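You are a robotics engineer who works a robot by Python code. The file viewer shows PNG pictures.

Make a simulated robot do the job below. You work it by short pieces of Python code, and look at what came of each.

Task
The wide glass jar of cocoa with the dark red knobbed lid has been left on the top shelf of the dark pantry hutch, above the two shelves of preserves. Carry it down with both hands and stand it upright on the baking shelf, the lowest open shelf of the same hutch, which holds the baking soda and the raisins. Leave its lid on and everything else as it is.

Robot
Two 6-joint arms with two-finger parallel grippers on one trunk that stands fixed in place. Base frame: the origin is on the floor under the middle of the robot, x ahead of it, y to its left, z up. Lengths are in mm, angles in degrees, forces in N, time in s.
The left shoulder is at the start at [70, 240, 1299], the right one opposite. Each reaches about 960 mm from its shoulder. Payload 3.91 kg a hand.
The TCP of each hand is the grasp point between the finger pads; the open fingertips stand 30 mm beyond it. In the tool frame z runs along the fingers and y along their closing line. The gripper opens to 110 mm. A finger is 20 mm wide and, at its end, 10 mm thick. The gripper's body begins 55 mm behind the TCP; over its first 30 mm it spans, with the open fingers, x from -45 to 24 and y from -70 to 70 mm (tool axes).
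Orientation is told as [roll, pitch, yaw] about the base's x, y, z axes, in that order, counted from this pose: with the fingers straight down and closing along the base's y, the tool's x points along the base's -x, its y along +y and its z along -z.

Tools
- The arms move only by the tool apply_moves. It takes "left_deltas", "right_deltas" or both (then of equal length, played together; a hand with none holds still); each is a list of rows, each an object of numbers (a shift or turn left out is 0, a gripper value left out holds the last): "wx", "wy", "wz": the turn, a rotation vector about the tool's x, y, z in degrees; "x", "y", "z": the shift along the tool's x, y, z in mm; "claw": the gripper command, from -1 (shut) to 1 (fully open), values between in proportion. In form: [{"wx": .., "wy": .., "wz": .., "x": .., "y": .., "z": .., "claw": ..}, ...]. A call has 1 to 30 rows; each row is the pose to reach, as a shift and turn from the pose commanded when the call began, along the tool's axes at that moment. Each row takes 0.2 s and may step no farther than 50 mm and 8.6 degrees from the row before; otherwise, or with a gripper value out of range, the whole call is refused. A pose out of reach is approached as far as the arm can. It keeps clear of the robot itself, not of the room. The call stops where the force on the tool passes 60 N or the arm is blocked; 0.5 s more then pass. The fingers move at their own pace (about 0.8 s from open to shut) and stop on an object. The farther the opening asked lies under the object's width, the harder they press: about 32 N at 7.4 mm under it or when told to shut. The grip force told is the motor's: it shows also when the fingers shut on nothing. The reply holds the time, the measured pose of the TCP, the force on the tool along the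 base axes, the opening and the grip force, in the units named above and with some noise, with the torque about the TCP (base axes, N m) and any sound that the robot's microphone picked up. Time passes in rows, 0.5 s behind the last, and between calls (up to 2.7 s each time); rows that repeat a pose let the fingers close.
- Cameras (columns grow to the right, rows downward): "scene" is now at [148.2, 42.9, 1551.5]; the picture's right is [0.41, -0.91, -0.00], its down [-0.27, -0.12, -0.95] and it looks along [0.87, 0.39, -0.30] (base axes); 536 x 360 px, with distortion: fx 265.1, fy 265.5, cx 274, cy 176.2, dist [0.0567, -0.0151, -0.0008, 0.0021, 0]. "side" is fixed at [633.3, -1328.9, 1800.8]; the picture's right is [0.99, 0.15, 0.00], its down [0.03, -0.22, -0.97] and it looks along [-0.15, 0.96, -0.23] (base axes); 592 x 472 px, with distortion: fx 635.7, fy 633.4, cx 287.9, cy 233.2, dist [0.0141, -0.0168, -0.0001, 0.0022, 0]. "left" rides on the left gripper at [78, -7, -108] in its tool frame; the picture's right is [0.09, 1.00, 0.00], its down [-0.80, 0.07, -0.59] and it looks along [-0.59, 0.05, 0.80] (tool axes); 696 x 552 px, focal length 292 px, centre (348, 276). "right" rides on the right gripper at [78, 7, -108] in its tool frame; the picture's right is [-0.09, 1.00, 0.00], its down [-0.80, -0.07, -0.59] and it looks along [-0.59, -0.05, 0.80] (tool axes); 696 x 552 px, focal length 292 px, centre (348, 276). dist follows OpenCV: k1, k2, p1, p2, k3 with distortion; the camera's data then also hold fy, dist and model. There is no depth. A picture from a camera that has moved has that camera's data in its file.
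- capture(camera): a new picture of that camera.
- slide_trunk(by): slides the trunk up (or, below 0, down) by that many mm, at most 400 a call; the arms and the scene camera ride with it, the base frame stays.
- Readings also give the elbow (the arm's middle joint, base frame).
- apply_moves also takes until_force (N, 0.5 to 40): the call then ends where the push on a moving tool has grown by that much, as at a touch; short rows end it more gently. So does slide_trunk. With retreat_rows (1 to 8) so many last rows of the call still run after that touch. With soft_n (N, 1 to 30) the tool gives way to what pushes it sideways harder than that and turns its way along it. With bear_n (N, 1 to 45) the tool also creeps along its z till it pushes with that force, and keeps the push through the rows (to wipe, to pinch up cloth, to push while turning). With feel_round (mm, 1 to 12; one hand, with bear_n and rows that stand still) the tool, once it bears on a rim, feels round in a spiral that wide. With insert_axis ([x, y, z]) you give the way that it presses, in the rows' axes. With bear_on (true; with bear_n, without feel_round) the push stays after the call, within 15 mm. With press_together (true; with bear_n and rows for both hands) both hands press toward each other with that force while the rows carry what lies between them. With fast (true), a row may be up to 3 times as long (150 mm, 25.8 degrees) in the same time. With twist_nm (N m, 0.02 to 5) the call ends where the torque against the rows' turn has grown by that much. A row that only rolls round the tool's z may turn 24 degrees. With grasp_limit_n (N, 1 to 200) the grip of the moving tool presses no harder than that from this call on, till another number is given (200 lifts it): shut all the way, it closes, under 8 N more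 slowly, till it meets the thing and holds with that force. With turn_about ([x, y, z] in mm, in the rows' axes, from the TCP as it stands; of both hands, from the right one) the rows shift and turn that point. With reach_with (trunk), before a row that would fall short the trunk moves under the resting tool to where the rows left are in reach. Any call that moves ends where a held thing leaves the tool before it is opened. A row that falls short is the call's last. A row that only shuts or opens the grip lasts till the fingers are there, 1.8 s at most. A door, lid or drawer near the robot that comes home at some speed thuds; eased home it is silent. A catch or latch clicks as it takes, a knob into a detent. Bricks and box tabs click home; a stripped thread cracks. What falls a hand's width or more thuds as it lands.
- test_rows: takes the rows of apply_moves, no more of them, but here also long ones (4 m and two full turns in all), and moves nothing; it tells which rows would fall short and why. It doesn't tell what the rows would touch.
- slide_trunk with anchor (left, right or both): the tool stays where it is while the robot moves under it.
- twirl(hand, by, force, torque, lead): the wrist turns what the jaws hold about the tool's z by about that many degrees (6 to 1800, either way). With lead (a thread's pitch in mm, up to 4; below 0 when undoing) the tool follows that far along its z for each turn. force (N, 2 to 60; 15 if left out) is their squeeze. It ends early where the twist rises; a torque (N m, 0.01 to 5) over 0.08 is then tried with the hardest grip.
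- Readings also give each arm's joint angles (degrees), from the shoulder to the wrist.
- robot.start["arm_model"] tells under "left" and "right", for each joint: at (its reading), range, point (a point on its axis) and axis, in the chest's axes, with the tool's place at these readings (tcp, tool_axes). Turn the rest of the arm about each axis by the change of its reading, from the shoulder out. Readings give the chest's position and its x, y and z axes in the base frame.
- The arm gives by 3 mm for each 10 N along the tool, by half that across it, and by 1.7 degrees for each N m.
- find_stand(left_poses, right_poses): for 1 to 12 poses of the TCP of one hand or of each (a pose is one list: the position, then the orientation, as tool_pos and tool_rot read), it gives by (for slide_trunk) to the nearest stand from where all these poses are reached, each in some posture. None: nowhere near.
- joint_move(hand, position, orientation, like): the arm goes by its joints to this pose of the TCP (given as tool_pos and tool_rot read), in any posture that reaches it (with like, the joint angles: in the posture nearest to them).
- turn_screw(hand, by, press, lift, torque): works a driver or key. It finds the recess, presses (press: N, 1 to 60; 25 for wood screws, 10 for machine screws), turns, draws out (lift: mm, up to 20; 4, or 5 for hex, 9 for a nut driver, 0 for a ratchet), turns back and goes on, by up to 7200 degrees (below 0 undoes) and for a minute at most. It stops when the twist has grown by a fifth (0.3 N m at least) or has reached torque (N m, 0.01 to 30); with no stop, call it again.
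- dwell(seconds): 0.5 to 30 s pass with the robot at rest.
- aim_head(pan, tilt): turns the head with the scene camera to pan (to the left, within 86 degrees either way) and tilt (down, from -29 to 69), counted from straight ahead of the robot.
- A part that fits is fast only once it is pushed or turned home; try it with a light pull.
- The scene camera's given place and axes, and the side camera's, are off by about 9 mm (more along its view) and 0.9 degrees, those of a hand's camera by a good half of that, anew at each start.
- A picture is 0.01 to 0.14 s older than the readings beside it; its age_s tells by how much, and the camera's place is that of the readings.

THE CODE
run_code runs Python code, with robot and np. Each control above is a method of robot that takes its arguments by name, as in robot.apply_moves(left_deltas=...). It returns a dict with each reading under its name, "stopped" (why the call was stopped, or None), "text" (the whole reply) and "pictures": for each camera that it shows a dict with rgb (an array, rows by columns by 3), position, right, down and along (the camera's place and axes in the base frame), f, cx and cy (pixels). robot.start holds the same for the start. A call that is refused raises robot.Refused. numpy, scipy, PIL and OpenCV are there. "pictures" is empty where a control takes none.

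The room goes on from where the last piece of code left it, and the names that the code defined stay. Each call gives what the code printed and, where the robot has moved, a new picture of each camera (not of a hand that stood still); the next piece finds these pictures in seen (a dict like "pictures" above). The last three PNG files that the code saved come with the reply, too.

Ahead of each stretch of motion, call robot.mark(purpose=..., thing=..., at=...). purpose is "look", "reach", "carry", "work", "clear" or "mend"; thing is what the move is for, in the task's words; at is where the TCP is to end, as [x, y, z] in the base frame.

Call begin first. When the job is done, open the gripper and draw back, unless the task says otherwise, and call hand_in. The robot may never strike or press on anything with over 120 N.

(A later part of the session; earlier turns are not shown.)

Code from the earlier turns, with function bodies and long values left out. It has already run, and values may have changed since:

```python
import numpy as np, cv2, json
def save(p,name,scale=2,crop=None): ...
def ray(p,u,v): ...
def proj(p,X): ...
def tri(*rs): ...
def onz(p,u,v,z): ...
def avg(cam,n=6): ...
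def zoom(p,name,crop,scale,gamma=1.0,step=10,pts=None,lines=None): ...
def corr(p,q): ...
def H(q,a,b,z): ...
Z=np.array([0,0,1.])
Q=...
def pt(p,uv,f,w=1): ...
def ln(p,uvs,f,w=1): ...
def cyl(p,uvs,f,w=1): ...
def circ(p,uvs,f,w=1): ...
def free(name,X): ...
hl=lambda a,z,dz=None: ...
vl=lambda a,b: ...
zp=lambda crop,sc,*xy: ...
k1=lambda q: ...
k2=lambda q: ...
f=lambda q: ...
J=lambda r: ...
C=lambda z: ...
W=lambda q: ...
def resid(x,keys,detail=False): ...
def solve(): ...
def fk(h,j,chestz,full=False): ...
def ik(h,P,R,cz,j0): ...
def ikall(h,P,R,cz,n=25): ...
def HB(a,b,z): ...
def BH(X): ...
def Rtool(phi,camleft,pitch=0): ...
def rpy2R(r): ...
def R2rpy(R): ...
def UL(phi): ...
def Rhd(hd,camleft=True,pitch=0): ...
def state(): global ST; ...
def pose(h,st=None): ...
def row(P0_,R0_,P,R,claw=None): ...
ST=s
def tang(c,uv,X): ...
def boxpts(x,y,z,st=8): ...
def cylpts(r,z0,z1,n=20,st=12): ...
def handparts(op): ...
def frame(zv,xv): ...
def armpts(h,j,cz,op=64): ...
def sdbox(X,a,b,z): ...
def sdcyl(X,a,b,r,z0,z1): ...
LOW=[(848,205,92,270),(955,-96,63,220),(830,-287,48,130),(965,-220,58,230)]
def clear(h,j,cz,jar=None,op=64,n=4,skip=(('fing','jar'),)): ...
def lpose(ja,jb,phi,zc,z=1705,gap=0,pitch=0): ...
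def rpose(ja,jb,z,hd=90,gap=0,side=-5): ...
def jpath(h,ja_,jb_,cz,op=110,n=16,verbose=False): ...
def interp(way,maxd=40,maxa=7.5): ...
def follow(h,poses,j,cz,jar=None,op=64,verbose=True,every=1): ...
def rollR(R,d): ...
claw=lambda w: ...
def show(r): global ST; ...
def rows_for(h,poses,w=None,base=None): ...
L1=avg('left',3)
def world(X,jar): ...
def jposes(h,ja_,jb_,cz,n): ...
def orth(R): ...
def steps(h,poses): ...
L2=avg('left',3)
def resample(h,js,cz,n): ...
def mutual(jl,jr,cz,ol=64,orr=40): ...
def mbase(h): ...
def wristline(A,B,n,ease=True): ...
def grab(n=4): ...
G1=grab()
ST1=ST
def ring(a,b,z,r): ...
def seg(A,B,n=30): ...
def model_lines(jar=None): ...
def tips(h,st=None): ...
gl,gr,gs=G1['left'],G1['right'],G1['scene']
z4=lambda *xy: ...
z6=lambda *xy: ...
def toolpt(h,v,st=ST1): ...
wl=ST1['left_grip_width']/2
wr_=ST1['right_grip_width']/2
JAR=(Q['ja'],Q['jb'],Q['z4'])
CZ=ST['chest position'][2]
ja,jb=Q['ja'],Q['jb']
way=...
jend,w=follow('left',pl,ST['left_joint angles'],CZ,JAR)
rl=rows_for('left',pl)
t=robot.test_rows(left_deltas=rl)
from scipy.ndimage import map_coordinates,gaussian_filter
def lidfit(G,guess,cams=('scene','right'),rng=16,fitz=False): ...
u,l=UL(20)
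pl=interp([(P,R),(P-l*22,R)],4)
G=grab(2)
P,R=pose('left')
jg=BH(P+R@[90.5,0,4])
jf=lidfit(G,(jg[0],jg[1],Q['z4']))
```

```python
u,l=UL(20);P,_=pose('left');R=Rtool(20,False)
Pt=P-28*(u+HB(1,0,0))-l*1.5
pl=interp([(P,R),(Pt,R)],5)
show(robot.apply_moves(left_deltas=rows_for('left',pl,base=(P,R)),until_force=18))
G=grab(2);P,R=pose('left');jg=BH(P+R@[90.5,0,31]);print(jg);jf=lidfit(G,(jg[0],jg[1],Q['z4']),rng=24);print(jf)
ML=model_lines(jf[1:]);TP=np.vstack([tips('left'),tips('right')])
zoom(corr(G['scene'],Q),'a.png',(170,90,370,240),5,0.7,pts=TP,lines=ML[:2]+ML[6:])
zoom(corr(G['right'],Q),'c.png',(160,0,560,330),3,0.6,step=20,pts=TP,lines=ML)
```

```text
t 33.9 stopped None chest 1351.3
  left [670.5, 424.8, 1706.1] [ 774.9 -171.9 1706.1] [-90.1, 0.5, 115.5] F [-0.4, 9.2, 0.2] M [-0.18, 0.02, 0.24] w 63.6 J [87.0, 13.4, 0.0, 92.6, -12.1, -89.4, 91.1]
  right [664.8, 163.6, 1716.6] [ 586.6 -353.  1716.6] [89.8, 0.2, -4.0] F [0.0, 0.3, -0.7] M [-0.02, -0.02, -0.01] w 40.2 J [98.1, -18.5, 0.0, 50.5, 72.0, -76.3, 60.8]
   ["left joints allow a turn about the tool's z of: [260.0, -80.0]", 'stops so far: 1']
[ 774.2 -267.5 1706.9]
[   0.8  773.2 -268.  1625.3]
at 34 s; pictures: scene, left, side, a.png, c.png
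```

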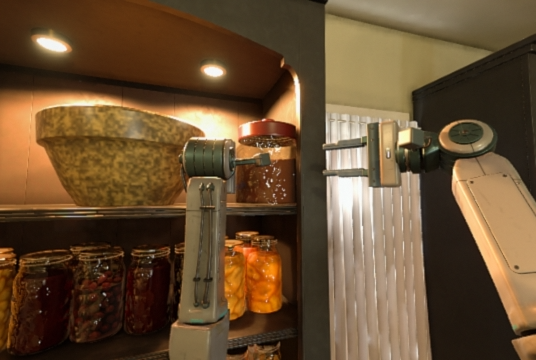

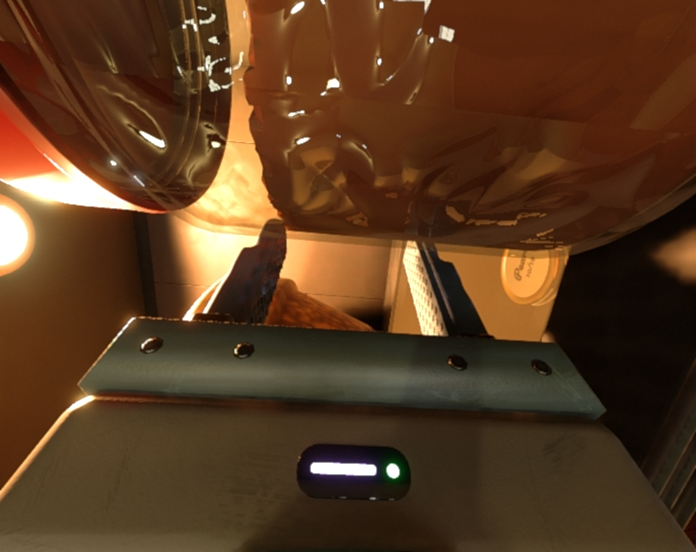

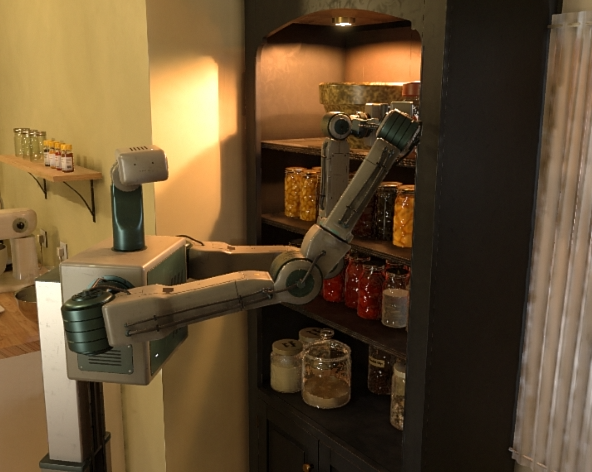

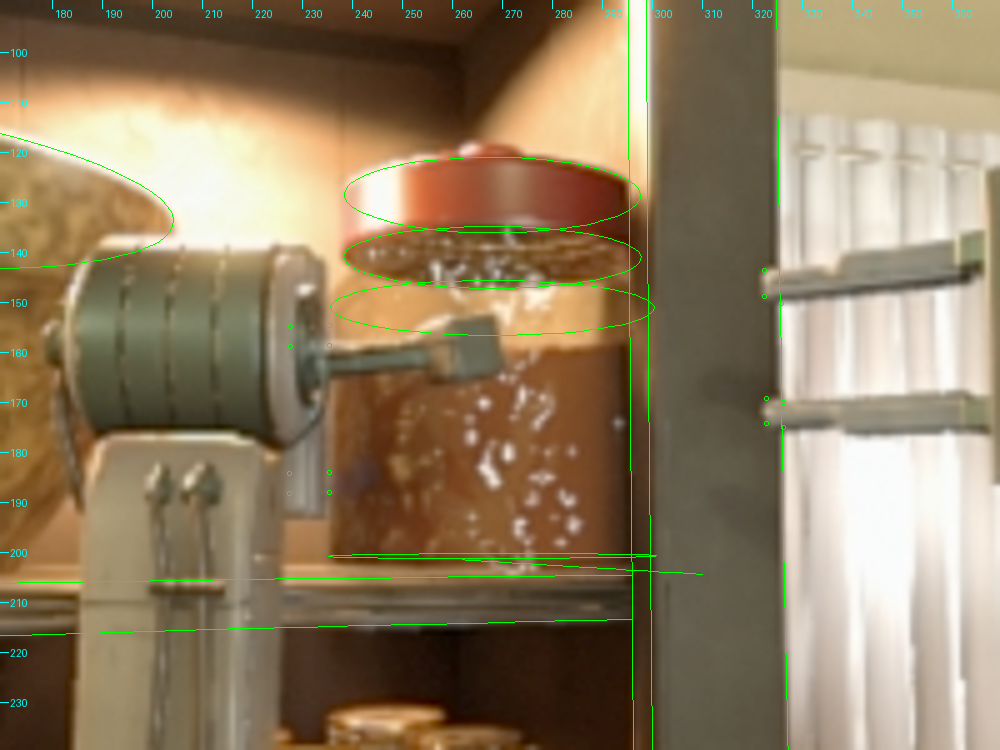

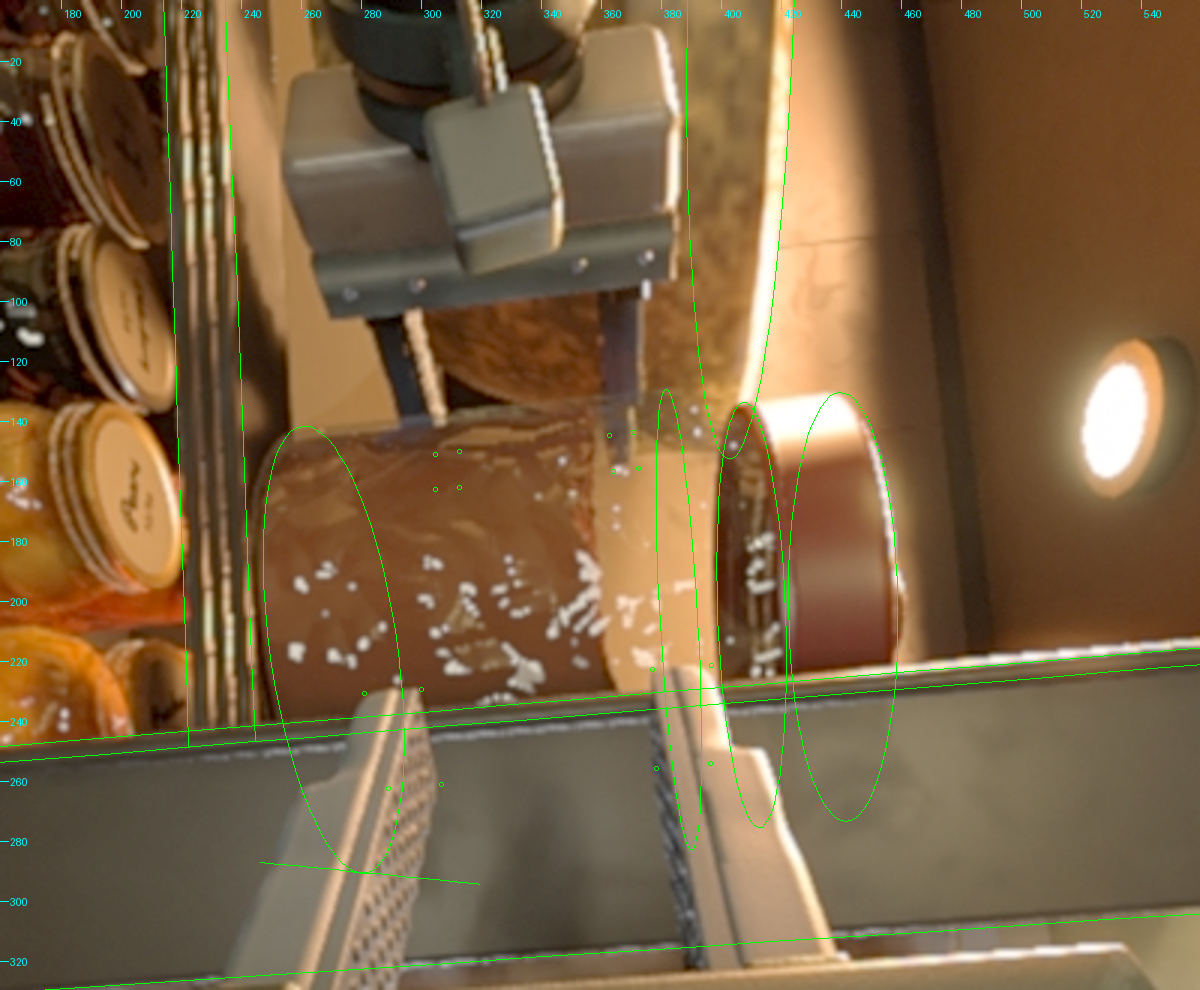

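```python
CZ=ST['chest position'][2];Rj=Q['jr'];K=np.array([Q['ash'],Q['bR']])
ja,jb=773,-267
P,_=pose('left');R=Rtool(20,False);PH=32
way=[(P,R),lpose(ja,jb,22,27,1707,gap=5),lpose(ja,jb,27,13,1707,gap=6),lpose(ja,jb,PH,2,1707,gap=4),lpose(ja,jb,PH,2,1707,gap=2)]
pl=interp(way,15)
jend,w=follow('left',pl,ST['left_joint angles'],CZ,(ja,jb,1625));print(w)
if w[0]>=9:
    robot.mark(purpose="work",thing="jar of cocoa, slid to the front of the top shelf",at=[float(v) for v in pl[-1][0]])
    show(robot.apply_moves(left_deltas=rows_for('left',pl,base=(P-UL(20)[1]*1.3,R))))
    if ST['stopped'] is None:
        u,l=UL(PH);P,_=pose('left');R=Rtool(PH,False)
        show(robot.apply_moves(left_deltas=rows_for('left',interp([(P,R),(P-l*12,R)],2),base=(P,R)),until_force=14))
        G=grab(2);P,R=pose('left');jg=BH(P+R@[90.5,0,3]);print(jg);jf=lidfit(G,(jg[0],jg[1],Q['z4']),rng=12);print(jf)
```

```text
0 [ 783.7 -168.4 1707. ] [ 86.4  16.5   0.   91.3  -6.4 -88.1  91.2] 0 [(12, 'body', 'z4'), (28, 'body', 'jar'), (35, 'fing', 'z4')]
   1 [ 794.5 -171.8 1707. ] [ 86.6  17.8   0.   89.5  -2.6 -86.3  91.2] 0 [(12, 'body', 'z4'), (23, 'body', 'jar'), (35, 'fing', 'z4')]
   2 [ 805.2 -175.1 1707. ] [ 86.8  19.1   0.   87.5   1.2 -84.5  90.9] 0 [(12, 'body', 'z4'), (19, 'body', 'jar'), (30, 'fore', 'z4')]
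   3 [ 813.3 -180.5 1707. ] [ 87.   19.9   0.   85.7   4.5 -82.9  90.4] 0 [(12, 'body', 'z4'), (14, 'body', 'jar'), (20, 'fore', 'z4')]
   4 [ 821.4 -185.8 1707. ] [ 87.3  20.6   0.   83.8   7.9 -81.2  89.7] 0 [(9, 'fore', 'z4'), (10, 'body', 'jar'), (12, 'body', 'z4')]
   5 [ 820.3 -187.5 1707. ] [ 87.3  20.4   0.   83.8   7.6 -81.3  89.8] 0 [(9, 'body', 'jar'), (10, 'fore', 'z4'), (12, 'body', 'z4')]
(9, 'body', 'jar')
t 35.5 stopped None chest 1350.8
  left [710.5, 444.8, 1707.7] [ 817.4 -185.9 1707.7] [-90.6, 0.4, 102.9] F [-3.8, 3.7, 0.1] M [-0.13, -0.12, 0.07] w 63.6 J [87.7, 19.8, 0.0, 84.8, 7.0, -81.7, 90.1]
  right [663.3, 162.3, 1717.2] [ 584.6 -352.8 1717.2] [89.9, 0.2, -4.0] F [0.2, 0.0, -0.7] M [0.0, -0.05, 0.0] w 40.2 J [98.1, -18.5, 0.0, 50.3, 72.0, -76.3, 60.7]
   ["left joints allow a turn about the tool's z of: [260.0, -80.0]", 'stops so far: 1']
t 37.3 stopped stopped in row 7 (left hand): the force on the tool changed by as much as was asked; the commanded pose now lies on the row's line, as far along as the tool got chest 1349.8
  left [710.6, 444.4, 1707.6] [ 817.2 -186.3 1707.6] [-90.6, 0.4, 103.8] F [-6.0, 9.2, -1.1] M [-0.12, -0.11, 0.2] w 63.7 J [87.7, 19.1, 0.0, 84.8, 5.5, -81.9, 90.3]
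  right [663.3, 162.6, 1717.2] [ 584.9 -352.6 1717.2] [89.8, 0.1, -4.1] F [-0.1, -0.1, -0.6] M [0.02, 0.0, 0.0] w 40.2 J [98.0, -18.3, 0.0, 50.4, 72.2, -76.4, 60.7]
   ["left joints allow a turn about the tool's z of: [260.0, -80.0]", 'stops so far: 1', "stopped in row 7 (left hand): the force on the tool changed by as much as was asked; the commanded pose now lies on the row's line, as far along as the tool got"]
[ 773.  -265.3 1708.3]
[   0.8  775.  -267.8 1625.3]
at 37 s; pictures: scene, left, side
```

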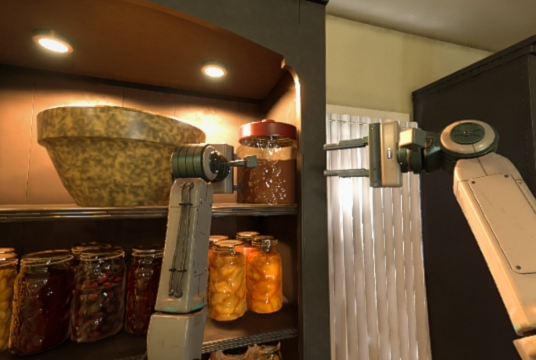

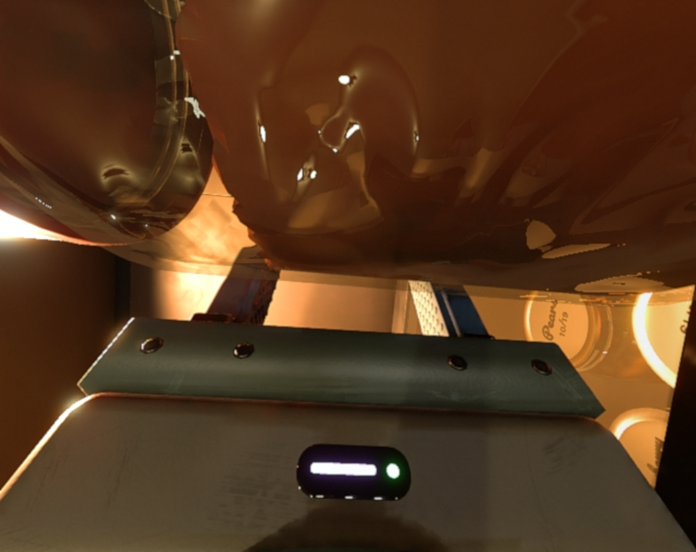

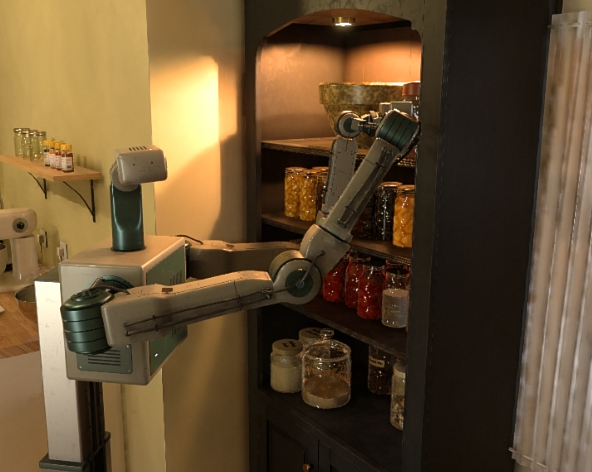

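```python
def rollpath(C0,phi,zc0,th_end,pre=1.5,ds=3.):
    ph=np.radians(phi);u2=np.array([np.cos(ph),-np.sin(ph)]);l2=np.array([np.sin(ph),np.cos(ph)])
    C0=np.array(C0,float);th0=np.arccos((C0[1]-K[1])/Rj);s0=max(0,C0[0]-(K[0]+Rj*np.sin(th0)));S=s0+Rj*(th0-np.radians(th_end));out=[]
    for sv in np.linspace(0,S,int(S/ds)+2):
        th=th0-max(0,sv-s0)/Rj
        Cc=C0-[sv,0] if sv<s0 else K+Rj*np.array([np.sin(th),np.cos(th)])
        zc=min(zc0+sv,28.5);pn=ph-(zc0+sv-zc)/Rj
        T=Cc+(Rj-pre*min(1,sv/5))*np.array([np.sin(pn),np.cos(pn)])+10*l2-zc*u2
        out.append((T,Cc))
    return out
rp=rollpath((773,-267),32,4,19,pre=2)
P,_=pose('left');R=Rtool(32,False)
pl=[(P+HB(*(T-rp[0][0]),0),R) for T,Cc in rp[1:]]
print(len(pl),rp[-1]);jend,w=follow('left',pl,ST['left_joint angles'],CZ,None,every=4)
robot.mark(purpose="work",thing="jar of cocoa, slid to the front of the top shelf",at=[float(v) for v in pl[-1][0]])
n1=11
show(robot.apply_moves(left_deltas=rows_for('left',pl[:n1],base=(P,R)),until_force=22))
G=grab(2);print(rp[n1][1]);jf=lidfit(G,(*rp[n1][1],Q['z4']),rng=24);print(jf)
ML=model_lines(jf[1:]);TP=np.vstack([tips('left'),tips('right')])
zoom(corr(G['right'],Q),'c.png',(160,0,560,330),3,0.6,step=20,pts=TP,lines=ML)
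```

```text
20 (array([ 720.9, -134.3]), array([ 727.7, -235.4]))
   0 [ 811.3 -185.7 1707.6] [ 87.1  20.2   0.   85.4   7.4 -82.7  90. ] 0 [(12, 'body', 'z4'), (17, 'fore', 'z4'), (35, 'fing', 'z4')]
   4 [ 793.7 -172.6 1707.6] [ 86.6  20.9   0.   89.3   8.1 -86.1  90.6] 0 [(12, 'body', 'z4'), (31, 'fore', 'z4'), (35, 'fing', 'z4')]
   8 [ 776.  -158.5 1707.6] [ 86.3  21.8   0.   93.1   8.9 -89.5  91.3] 0 [(12, 'body', 'z4'), (35, 'fing', 'z4'), (37, 'elbow', 'z3')]
   12 [ 757.  -146.5 1707.6] [ 86.2  22.4   0.   96.7   9.5 -93.   91.9] 0 [(12, 'body', 'z4'), (35, 'fing', 'z4'), (36, 'elbow', 'z3')]
   16 [ 736.6 -137.3 1707.6] [ 86.3  22.5   0.  100.2   9.6 -96.5  92.5] 0 [(12, 'body', 'z4'), (35, 'fing', 'z4'), (36, 'elbow', 'z3')]
   19 [ 720.5 -132.4 1707.6] [ 86.5  22.1   0.  102.7   9.3 -99.2  92.8] 0 [(19, 'body', 'z4'), (35, 'fing', 'z4'), (37, 'elbow', 'z3')]
t 41.2 stopped None chest 1350.1
  left [652.7, 426.5, 1708.6] [ 763.5 -158.1 1708.6] [-90.1, 0.1, 102.8] F [-0.1, 0.0, -0.6] M [0.0, 0.02, 0.03] w 63.6 J [87.0, 20.9, 0.0, 95.2, 8.1, -91.8, 91.5]
  right [664.3, 159.4, 1715.9] [ 583.3 -355.6 1715.9] [89.9, 0.3, -4.0] F [0.4, -0.8, 0.1] M [0.03, 0.01, 0.01] w 40.2 J [98.0, -18.5, 0.0, 50.5, 71.9, -76.3, 60.8]
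   ["left joints allow a turn about the tool's z of: [260.0, -80.0]", 'stops so far: 1']
[ 750.2 -247.5]
[   0.8  769.2 -265.5 1625.3]
at 41 s; pictures: scene, left, side, c.png
```

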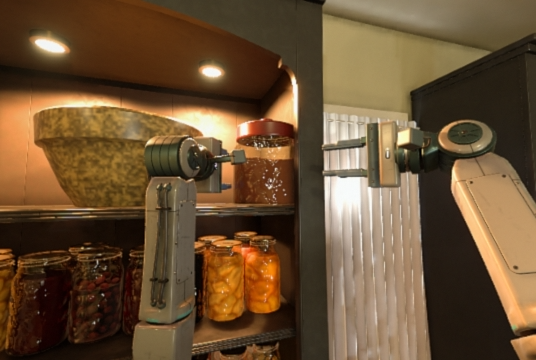

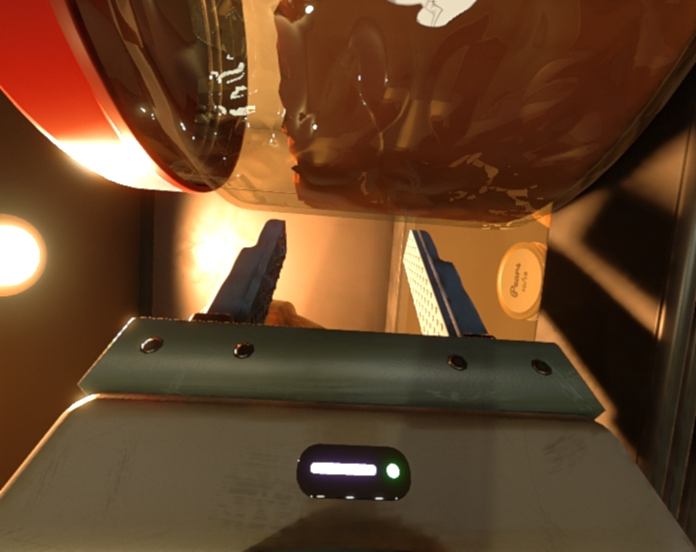

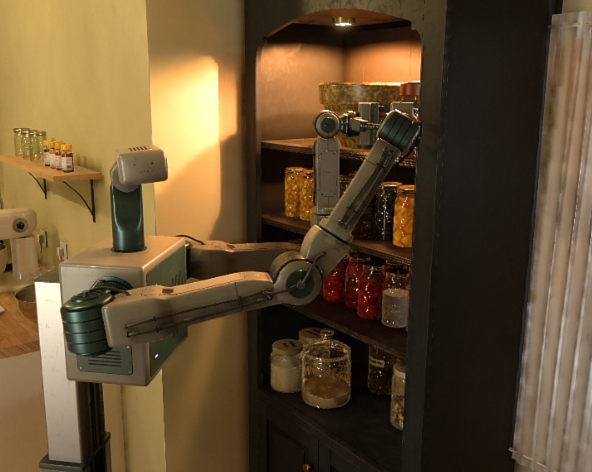

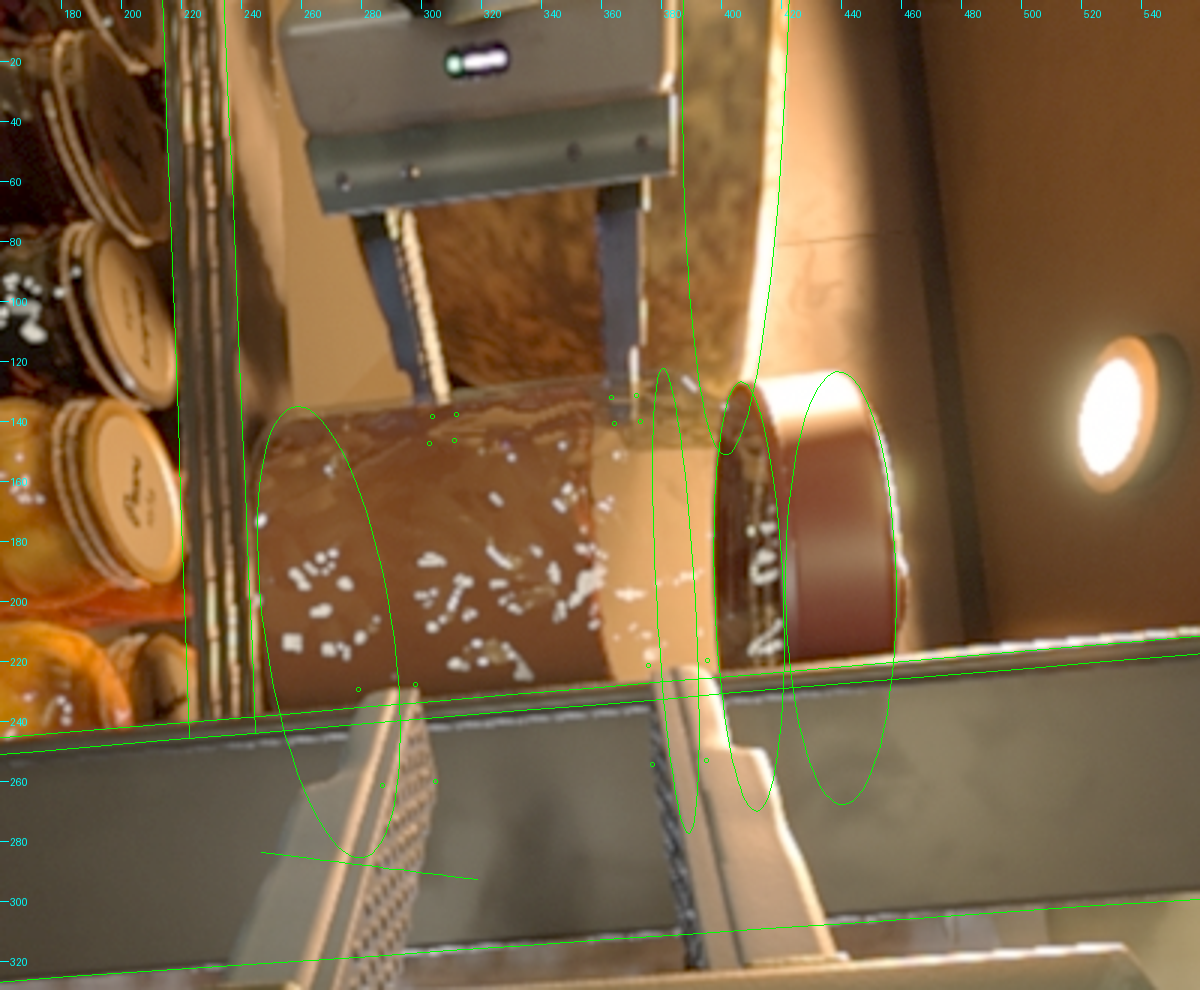

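```python
CZ=ST['chest position'][2]
ja,jb=770,-265.5
for PH,zc in((35,8),(36,12),(38,16),(40,22)):
    j,e=ik('left',*lpose(ja,jb,PH,zc,1707,gap=3),CZ,ST['left_joint angles']);print(PH,zc,clear('left',j,CZ,(ja,jb,1625)))
PH,ZC=37,15
way=[pose('left'),lpose(ja,jb,PH,ZC+6,1707,gap=6),lpose(ja,jb,PH,ZC-1,1707,gap=2)]
pl=interp(way,14)+interp([way[-1],lpose(ja,jb,PH,ZC,1707,gap=-16)],5)
robot.mark(purpose="work",thing="jar of cocoa, slid to the front of the top shelf",at=[float(v) for v in way[-1][0]])
show(robot.apply_moves(left_deltas=rows_for('left',pl)))
CMD={'left':pl[-1]};print(BH(pl[-1][0]))
G=grab(2);jf=lidfit(G,(ja,jb,Q['z4']),rng=8);print(jf)
```

```text
35 8 [(7, 'fore', 'z4'), (12, 'body', 'z4'), (13, 'body', 'jar'), (28, 'cam', 'jar')]
36 12 [(6, 'fore', 'z4'), (12, 'body', 'z4'), (16, 'body', 'jar'), (32, 'cam', 'jar')]
38 16 [(3, 'fore', 'z4'), (12, 'body', 'z4'), (19, 'body', 'jar'), (34, 'box', 'bowl')]
40 22 [(0, 'fore', 'z4'), (12, 'body', 'z4'), (23, 'body', 'jar'), (30, 'box', 'bowl')]
t 43.4 stopped None chest 1351.1
  left [706.7, 443.0, 1704.6] [ 813.4 -184.5 1704.6] [-90.2, 0.5, 98.5] F [-1.5, 20.0, 2.7] M [-0.23, -0.1, 0.22] w 63.9 J [87.6, 20.5, 0.0, 85.7, 12.2, -83.0, 89.5]
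  right [665.0, 169.2, 1716.0] [ 590.7 -349.2 1716. ] [89.6, 0.2, -3.9] F [0.6, 0.5, 0.2] M [0.03, 0.0, 0.0] w 40.2 J [97.9, -18.3, 0.0, 50.7, 72.1, -76.5, 60.9]
   ["left joints allow a turn about the tool's z of: [260.0, -80.0]", 'stops so far: 1']
[ 802.8 -197.  1707. ]
[   0.8  767.  -266.  1625.3]
at 43 s; pictures: scene, right, left, side
```

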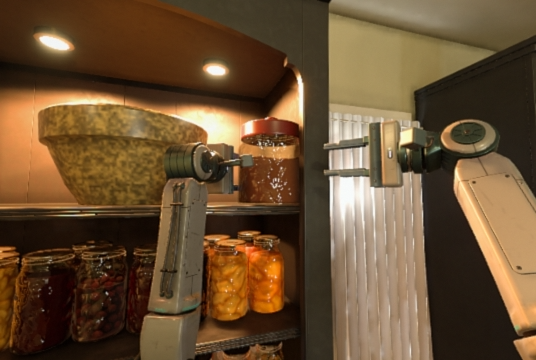

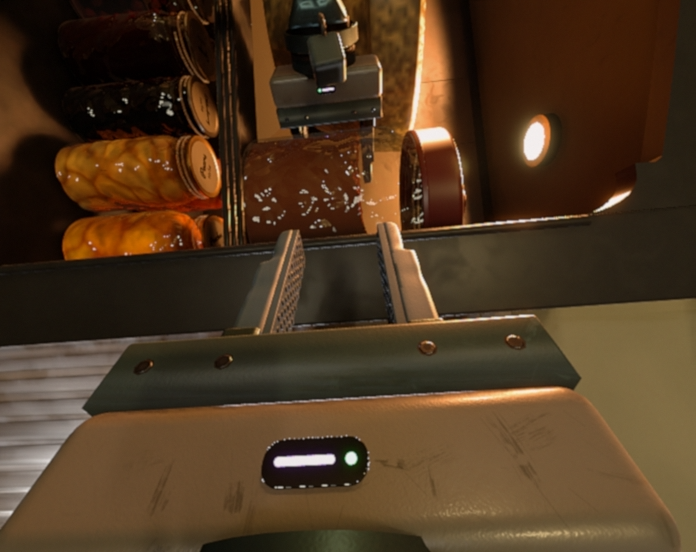

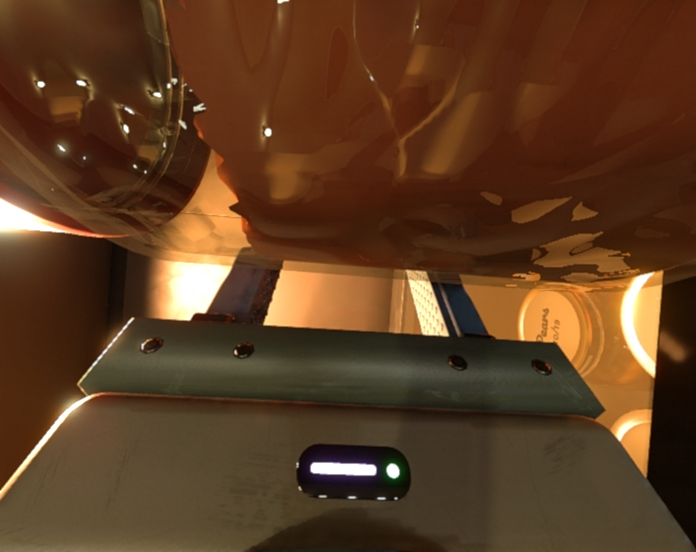

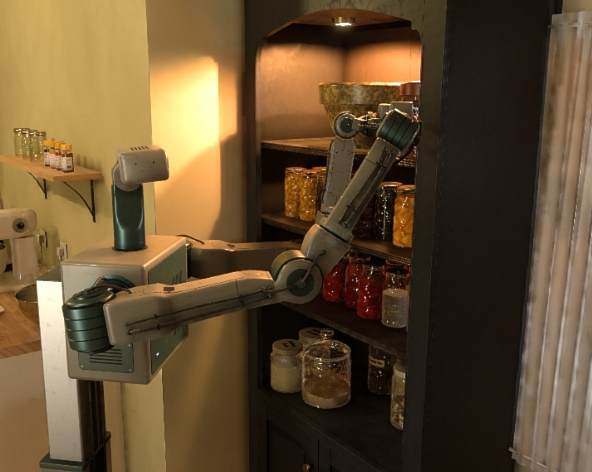

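```python
def rollpath(C0,phi,zc0,th_end,pre0,pre1,ds=2.5):
    ph=np.radians(phi);u2=np.array([np.cos(ph),-np.sin(ph)]);l2=np.array([np.sin(ph),np.cos(ph)])
    C0=np.array(C0,float);th0=np.arctan2(*(C0-K));K2=C0-Rj*np.array([np.sin(th0),np.cos(th0)]);S=Rj*(th0-np.radians(th_end));out=[]
    for sv in np.linspace(0,S,int(S/ds)+2):
        th=th0-sv/Rj;Cc=K2+Rj*np.array([np.sin(th),np.cos(th)])
        zc=min(zc0+sv,28.5);pn=ph-(zc0+sv-zc)/Rj;k=min(1,sv/4);pf=pn+np.radians(6)*k
        T=Cc+Rj*np.array([np.sin(pn),np.cos(pn)])-(pre0+(pre1-pre0)*k)*np.array([np.sin(pf),np.cos(pf)])+10*l2-zc*u2
        out.append((T,Cc))
    return out
rp=rollpath((768.5,-265.5),37,14,19,16,23)
Pc,Rc=CMD['left']
pl=[(Pc+HB(*(T-rp[0][0]),0),Rc) for T,Cc in rp[1:]]
def go(h,poses,w=None,**kw):
    r=robot.apply_moves(**{h+'_deltas':rows_for(h,poses,w,base=CMD[h])},**kw);show(r)
    CMD[h]=poses[-1] if r['stopped'] is None else pose(h)
    return r
n1=7;print(len(pl))
robot.mark(purpose="work",thing="jar of cocoa, slid to the front of the top shelf",at=[float(v) for v in pl[-1][0]])
go('left',pl[:n1])
G=grab(2);print(rp[n1][1]);jf=lidfit(G,(*rp[n1][1],Q['z4']),rng=16);print(jf)
```

```text
21
t 45.2 stopped None chest 1350.6
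  left [678.6, 440.1, 1701.0] [ 791.4 -166.7 1701. ] [-89.7, 0.5, 99.6] F [6.0, 30.7, 0.4] M [-0.11, -0.11, 0.57] w 63.7 J [86.9, 20.7, 0.0, 91.8, 11.1, -88.5, 90.8]
  right [667.7, 172.0, 1715.0] [ 594.6 -349.1 1715. ] [89.5, 0.3, -3.9] F [0.2, 0.3, 0.1] M [-0.02, 0.01, 0.0] w 40.2 J [97.8, -18.0, 0.0, 51.1, 72.3, -76.6, 61.1]
   ["left joints allow a turn about the tool's z of: [260.0, -80.0]", 'stops so far: 1']
[ 757.4 -252.5]
[   0.8  764.4 -257.5 1625.3]
at 45 s; pictures: scene, right, left, side
```

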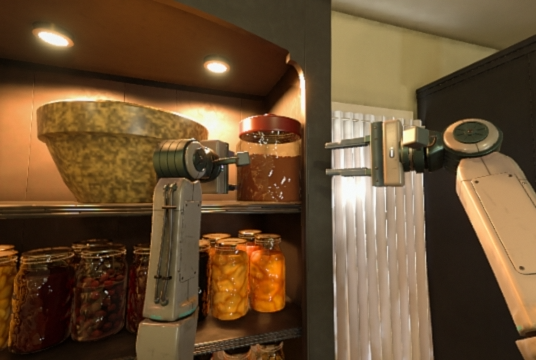

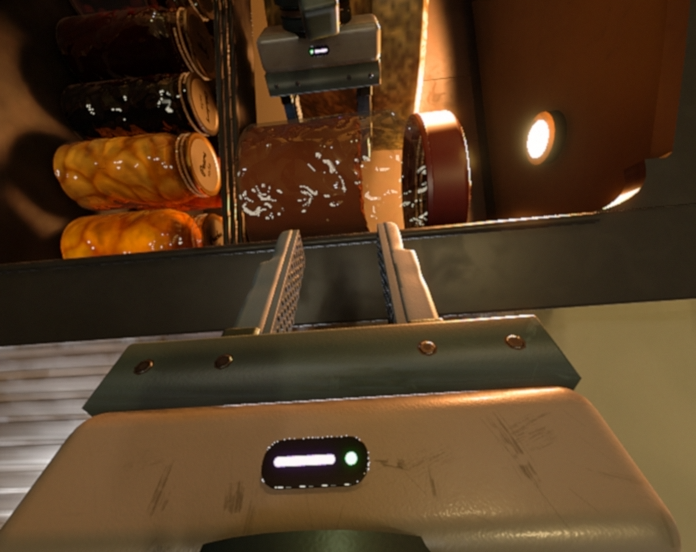

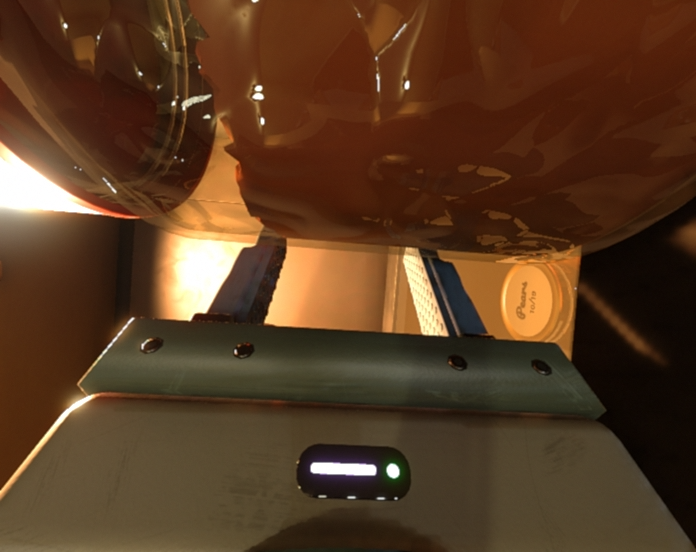

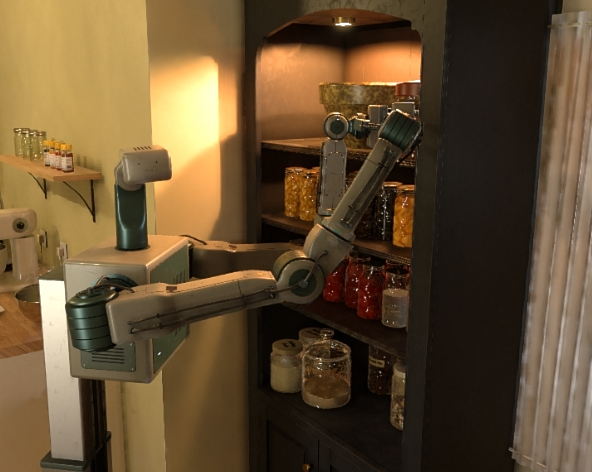

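```python
cl=corr(G['left'],Q);P,R=pose('left')
for v in (289,287,277,268,244,238):
    o,d=ray(cl,348,v);o=R.T@(o-P);d=R.T@d;n=np.array([d[2],-d[0]]);n/=np.linalg.norm(n)
    print(v,[round(o[2]+(Rj-n[0]*(xc-o[0]))/n[1],1) for xc in (89,90.5,92)])
for cams in (('scene','right','left'),('right','left'),('scene','left')):
    jf=lidfit(G,(762,-257,Q['z4']),cams,rng=8);print(cams,jf,R.T@(HB(jf[1],jf[2],P[2])-P))
ML=model_lines(jf[1:]);TP=np.vstack([tips('left'),tips('right')])
zoom(corr(G['left'],Q),'b.png',(0,0,696,360),2,0.6,step=20,pts=TP,lines=ML[-4:])
zoom(corr(G['right'],Q),'c.png',(160,0,560,330),3,0.6,step=20,pts=TP,lines=ML)
zoom(corr(G['side'],Q),'a.png',(340,60,440,180),8,0.6,lines=ML[-4:])
```

```text
289 [np.float64(10.5), np.float64(8.6), np.float64(6.8)]
287 [np.float64(11.4), np.float64(9.5), np.float64(7.6)]
277 [np.float64(16.2), np.float64(14.2), np.float64(12.2)]
268 [np.float64(21.1), np.float64(19.0), np.float64(16.9)]
244 [np.float64(37.2), np.float64(34.7), np.float64(32.1)]
238 [np.float64(42.1), np.float64(39.4), np.float64(36.7)]
('scene', 'right', 'left') [   1.   763.  -257.5 1625.3] [90.5  0.6 29.2]
('right', 'left') [   0.5  765.  -257.5 1625.3] [89.4  0.6 30.8]
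('scene', 'left') [   0.6  762.  -257.5 1625.3] [91.1  0.6 28.4]
at 45 s; pictures: b.png, c.png, a.png
```

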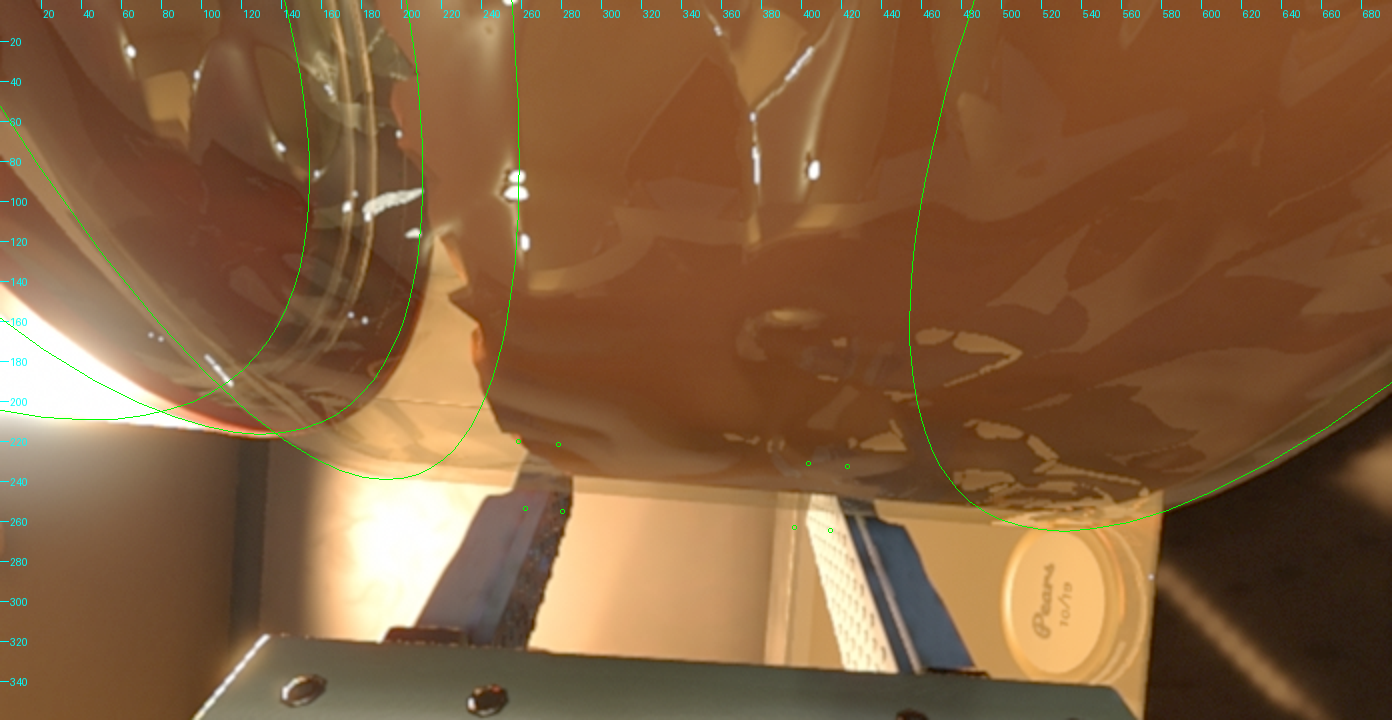

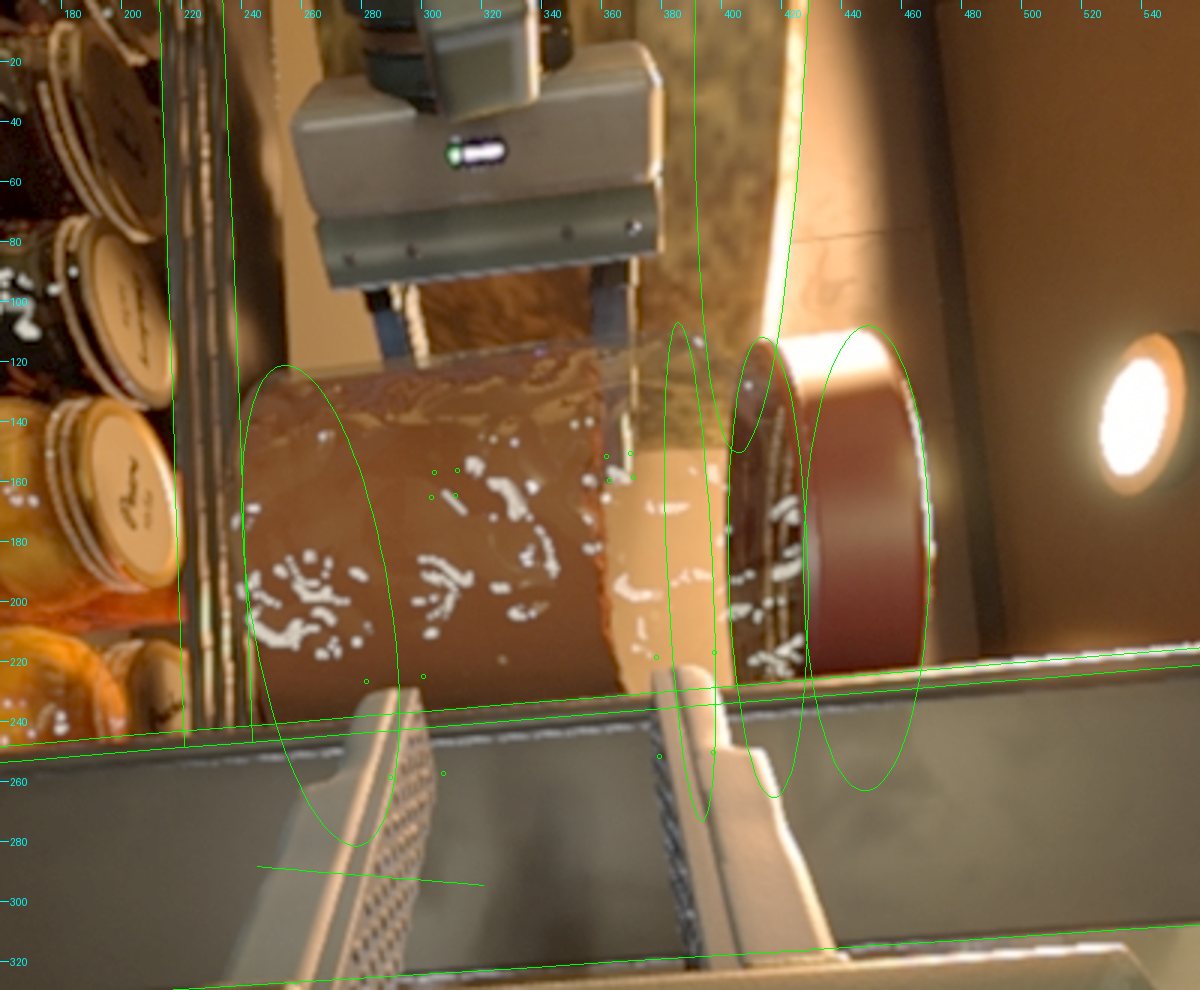

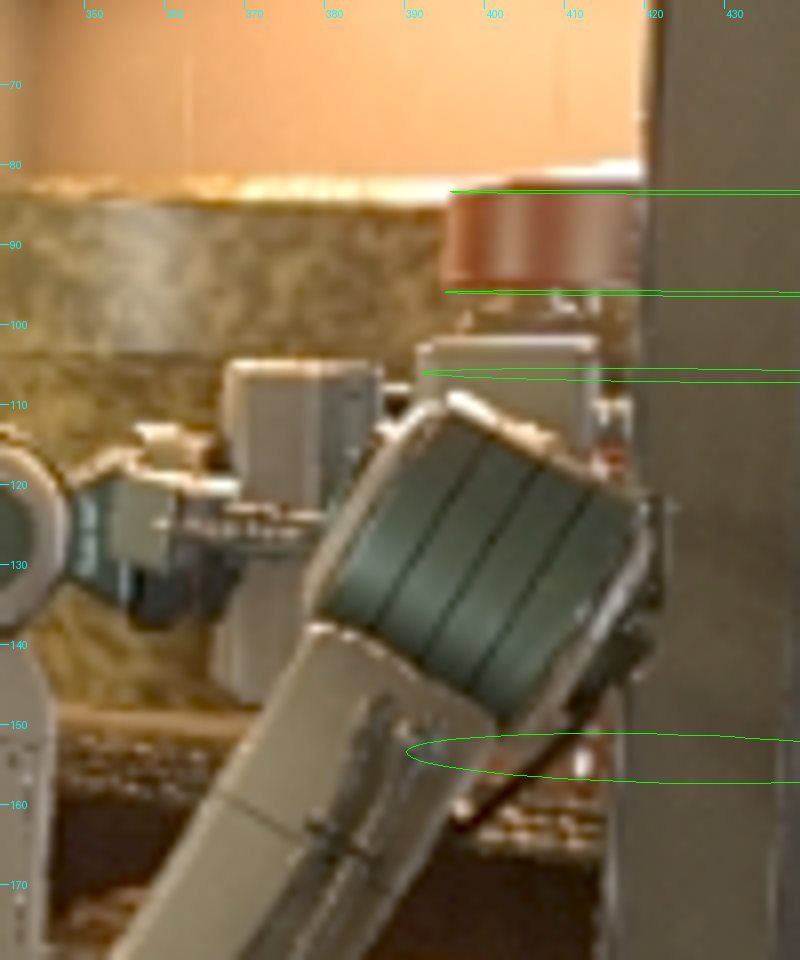

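```python
ja,jb=763,-257.5;PH,ZC=33,0;zz=1709
j,e=ik('left',*lpose(ja,jb,PH,ZC,zz,gap=3),CZ,ST['left_joint angles']);print(clear('left',j,CZ,(ja,jb,1625)))
way=[lpose(ja,jb,36,31,1708,gap=-12),lpose(ja,jb,35.5,29,zz,gap=-2),lpose(ja,jb,35,26,zz,gap=6),lpose(ja,jb,34,14,zz,gap=7),lpose(ja,jb,PH,ZC+2,zz,gap=5),lpose(ja,jb,PH,ZC-1,zz,gap=1),
     lpose(ja,jb,PH,ZC-1,zz+1,gap=-6),lpose(ja,jb,PH,ZC-1,zz+2,gap=-13),lpose(ja,jb,PH,ZC,zz+3,gap=-20)]
rp=rollpath((ja,jb),PH,ZC,14,20,23)
Pc,Rc=way[-1]
pl=[(Pc+HB(*(T-rp[0][0]),0),Rc) for T,Cc in rp[1:]]
n1=12;print(len(pl),rp[n1][1])
robot.mark(purpose="work",thing="jar of cocoa, slid to the front of the top shelf",at=[float(v) for v in pl[n1-1][0]])
go('left',way+pl[:n1])
G=grab(2);jf=lidfit(G,(*rp[n1][1],Q['z4']),('scene','right','left'),rng=16);P,R=pose('left');print(jf,R.T@(HB(jf[1],jf[2],P[2])-P))
```

```text
[(8, 'body', 'jar'), (13, 'fore', 'z4'), (14, 'body', 'z4'), (20, 'cam', 'jar')]
20 [ 740.2 -239.5]
t 49.9 stopped None chest 1349.6
  left [643.6, 431.4, 1709.5] [ 760.5 -148.2 1709.5] [-90.0, 0.5, 104.1] F [-6.4, 27.2, 0.0] M [-0.05, -0.01, 0.87] w 63.7 J [87.6, 18.8, 0.0, 96.0, 4.7, -93.4, 91.0]
  right [661.9, 169.8, 1717.0] [ 588.9 -346.5 1717. ] [89.6, 0.1, -3.9] F [0.7, -0.5, -0.1] M [-0.03, -0.02, 0.0] w 40.2 J [97.9, -18.0, 0.0, 50.6, 72.4, -76.5, 60.8]
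   ["left joints allow a turn about the tool's z of: [260.0, -80.0]", 'stops so far: 1']
[   1.1  751.2 -247.  1625.3] [89.6  0.8 42.5]
at 50 s; pictures: scene, right, left, side
```

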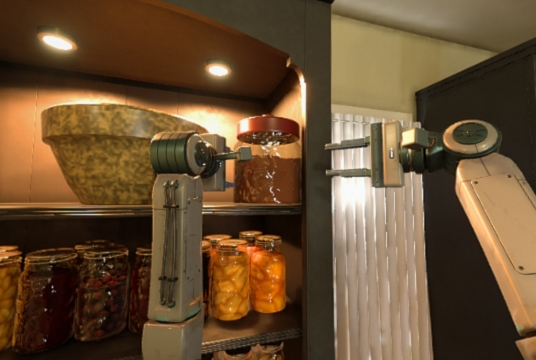

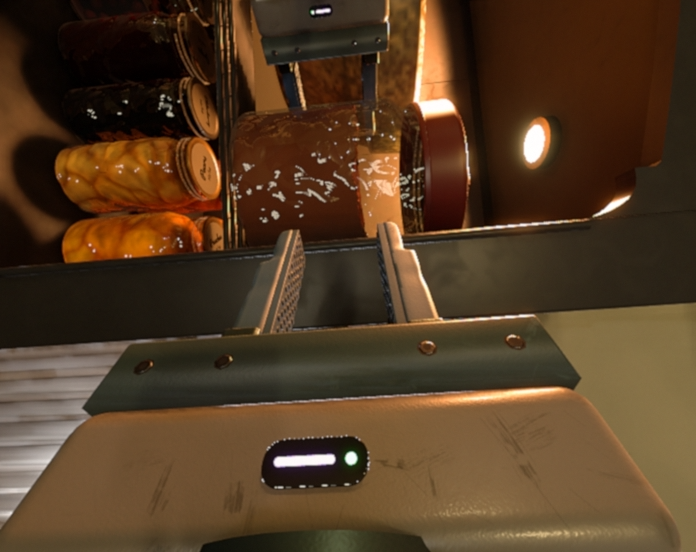

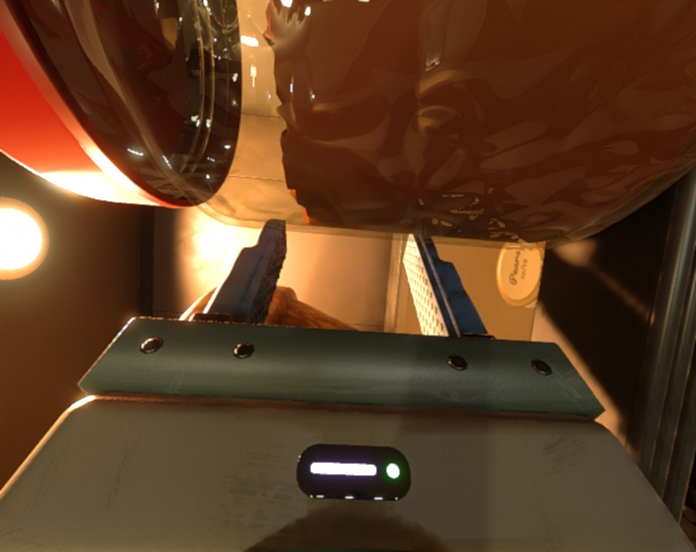

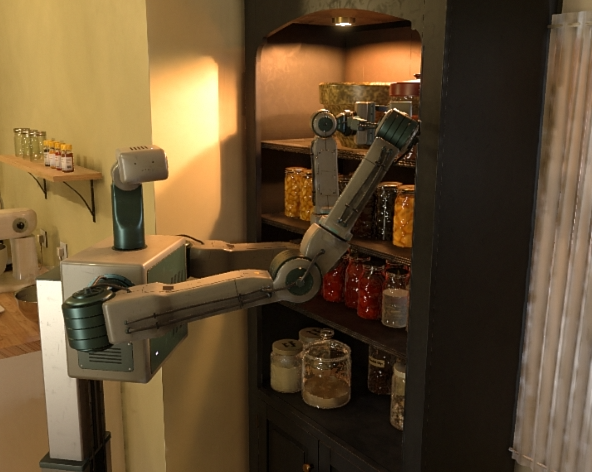

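```python
ja,jb=751,-247;PH,ZC=38,3;zz=1709
j,e=ik('left',*lpose(ja,jb,PH,ZC,zz,gap=3),CZ,ST['left_joint angles']);print(clear('left',j,CZ,(ja,jb,1625)))
way=[lpose(ja,jb,32,42,1711,gap=-13),lpose(ja,jb,32,41,zz,gap=-3),lpose(ja,jb,33,37,zz,gap=5),lpose(ja,jb,35,22,zz,gap=7),lpose(ja,jb,37,ZC+6,zz,gap=5),lpose(ja,jb,PH,ZC,zz,gap=2),
     lpose(ja,jb,PH,ZC-1,zz+1,gap=-4),lpose(ja,jb,PH,ZC-1,zz+1.5,gap=-10),lpose(ja,jb,PH,ZC,zz+2,gap=-16)]
rp=rollpath((ja,jb),PH,ZC,20,16,18,ds=2)
Pc,Rc=way[-1]
pl=[(Pc+HB(*(T-rp[0][0]),0),Rc) for T,Cc in rp[1:]]
print(len(pl),rp[-1][1])
if clear('left',j,CZ,None)[0][0]>=4:
    robot.mark(purpose="work",thing="jar of cocoa, slid to the front of the top shelf",at=[float(v) for v in pl[-1][0]])
    go('left',way+pl)
    G=grab(2);jf=lidfit(G,(*rp[-1][1],Q['z4']),('scene','right','left'),rng=16);P,R=pose('left');print(jf,HB(*jf[1:]),R.T@(HB(jf[1],jf[2],P[2])-P))
```

```text
[(10, 'body', 'jar'), (10, 'fore', 'z4'), (14, 'body', 'z4'), (23, 'cam', 'jar')]
13 [ 729.5 -235.2]
t 54.9 stopped None chest 1349.7
  left [642.0, 433.4, 1706.3] [ 760.8 -145.7 1706.3] [-90.0, 0.5, 98.0] F [-7.4, 24.1, -9.3] M [-0.05, -0.07, 0.28] w 63.3 J [87.1, 22.5, 0.0, 96.3, 14.5, -93.0, 91.9]
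  right [663.6, 170.1, 1717.0] [ 590.4 -347.5 1717. ] [89.6, 0.2, -3.9] F [-1.0, -0.5, 0.6] M [0.01, 0.0, 0.04] w 40.2 J [97.9, -18.1, 0.0, 50.8, 72.3, -76.6, 61.0]
   ["left joints allow a turn about the tool's z of: [260.0, -80.0]", 'stops so far: 1']
[   1.1  730.5 -235.2 1625.3] [ 683.7  348.6 1625.3] [89.8  0.8 29.5]
at 55 s; pictures: scene, left, side
```

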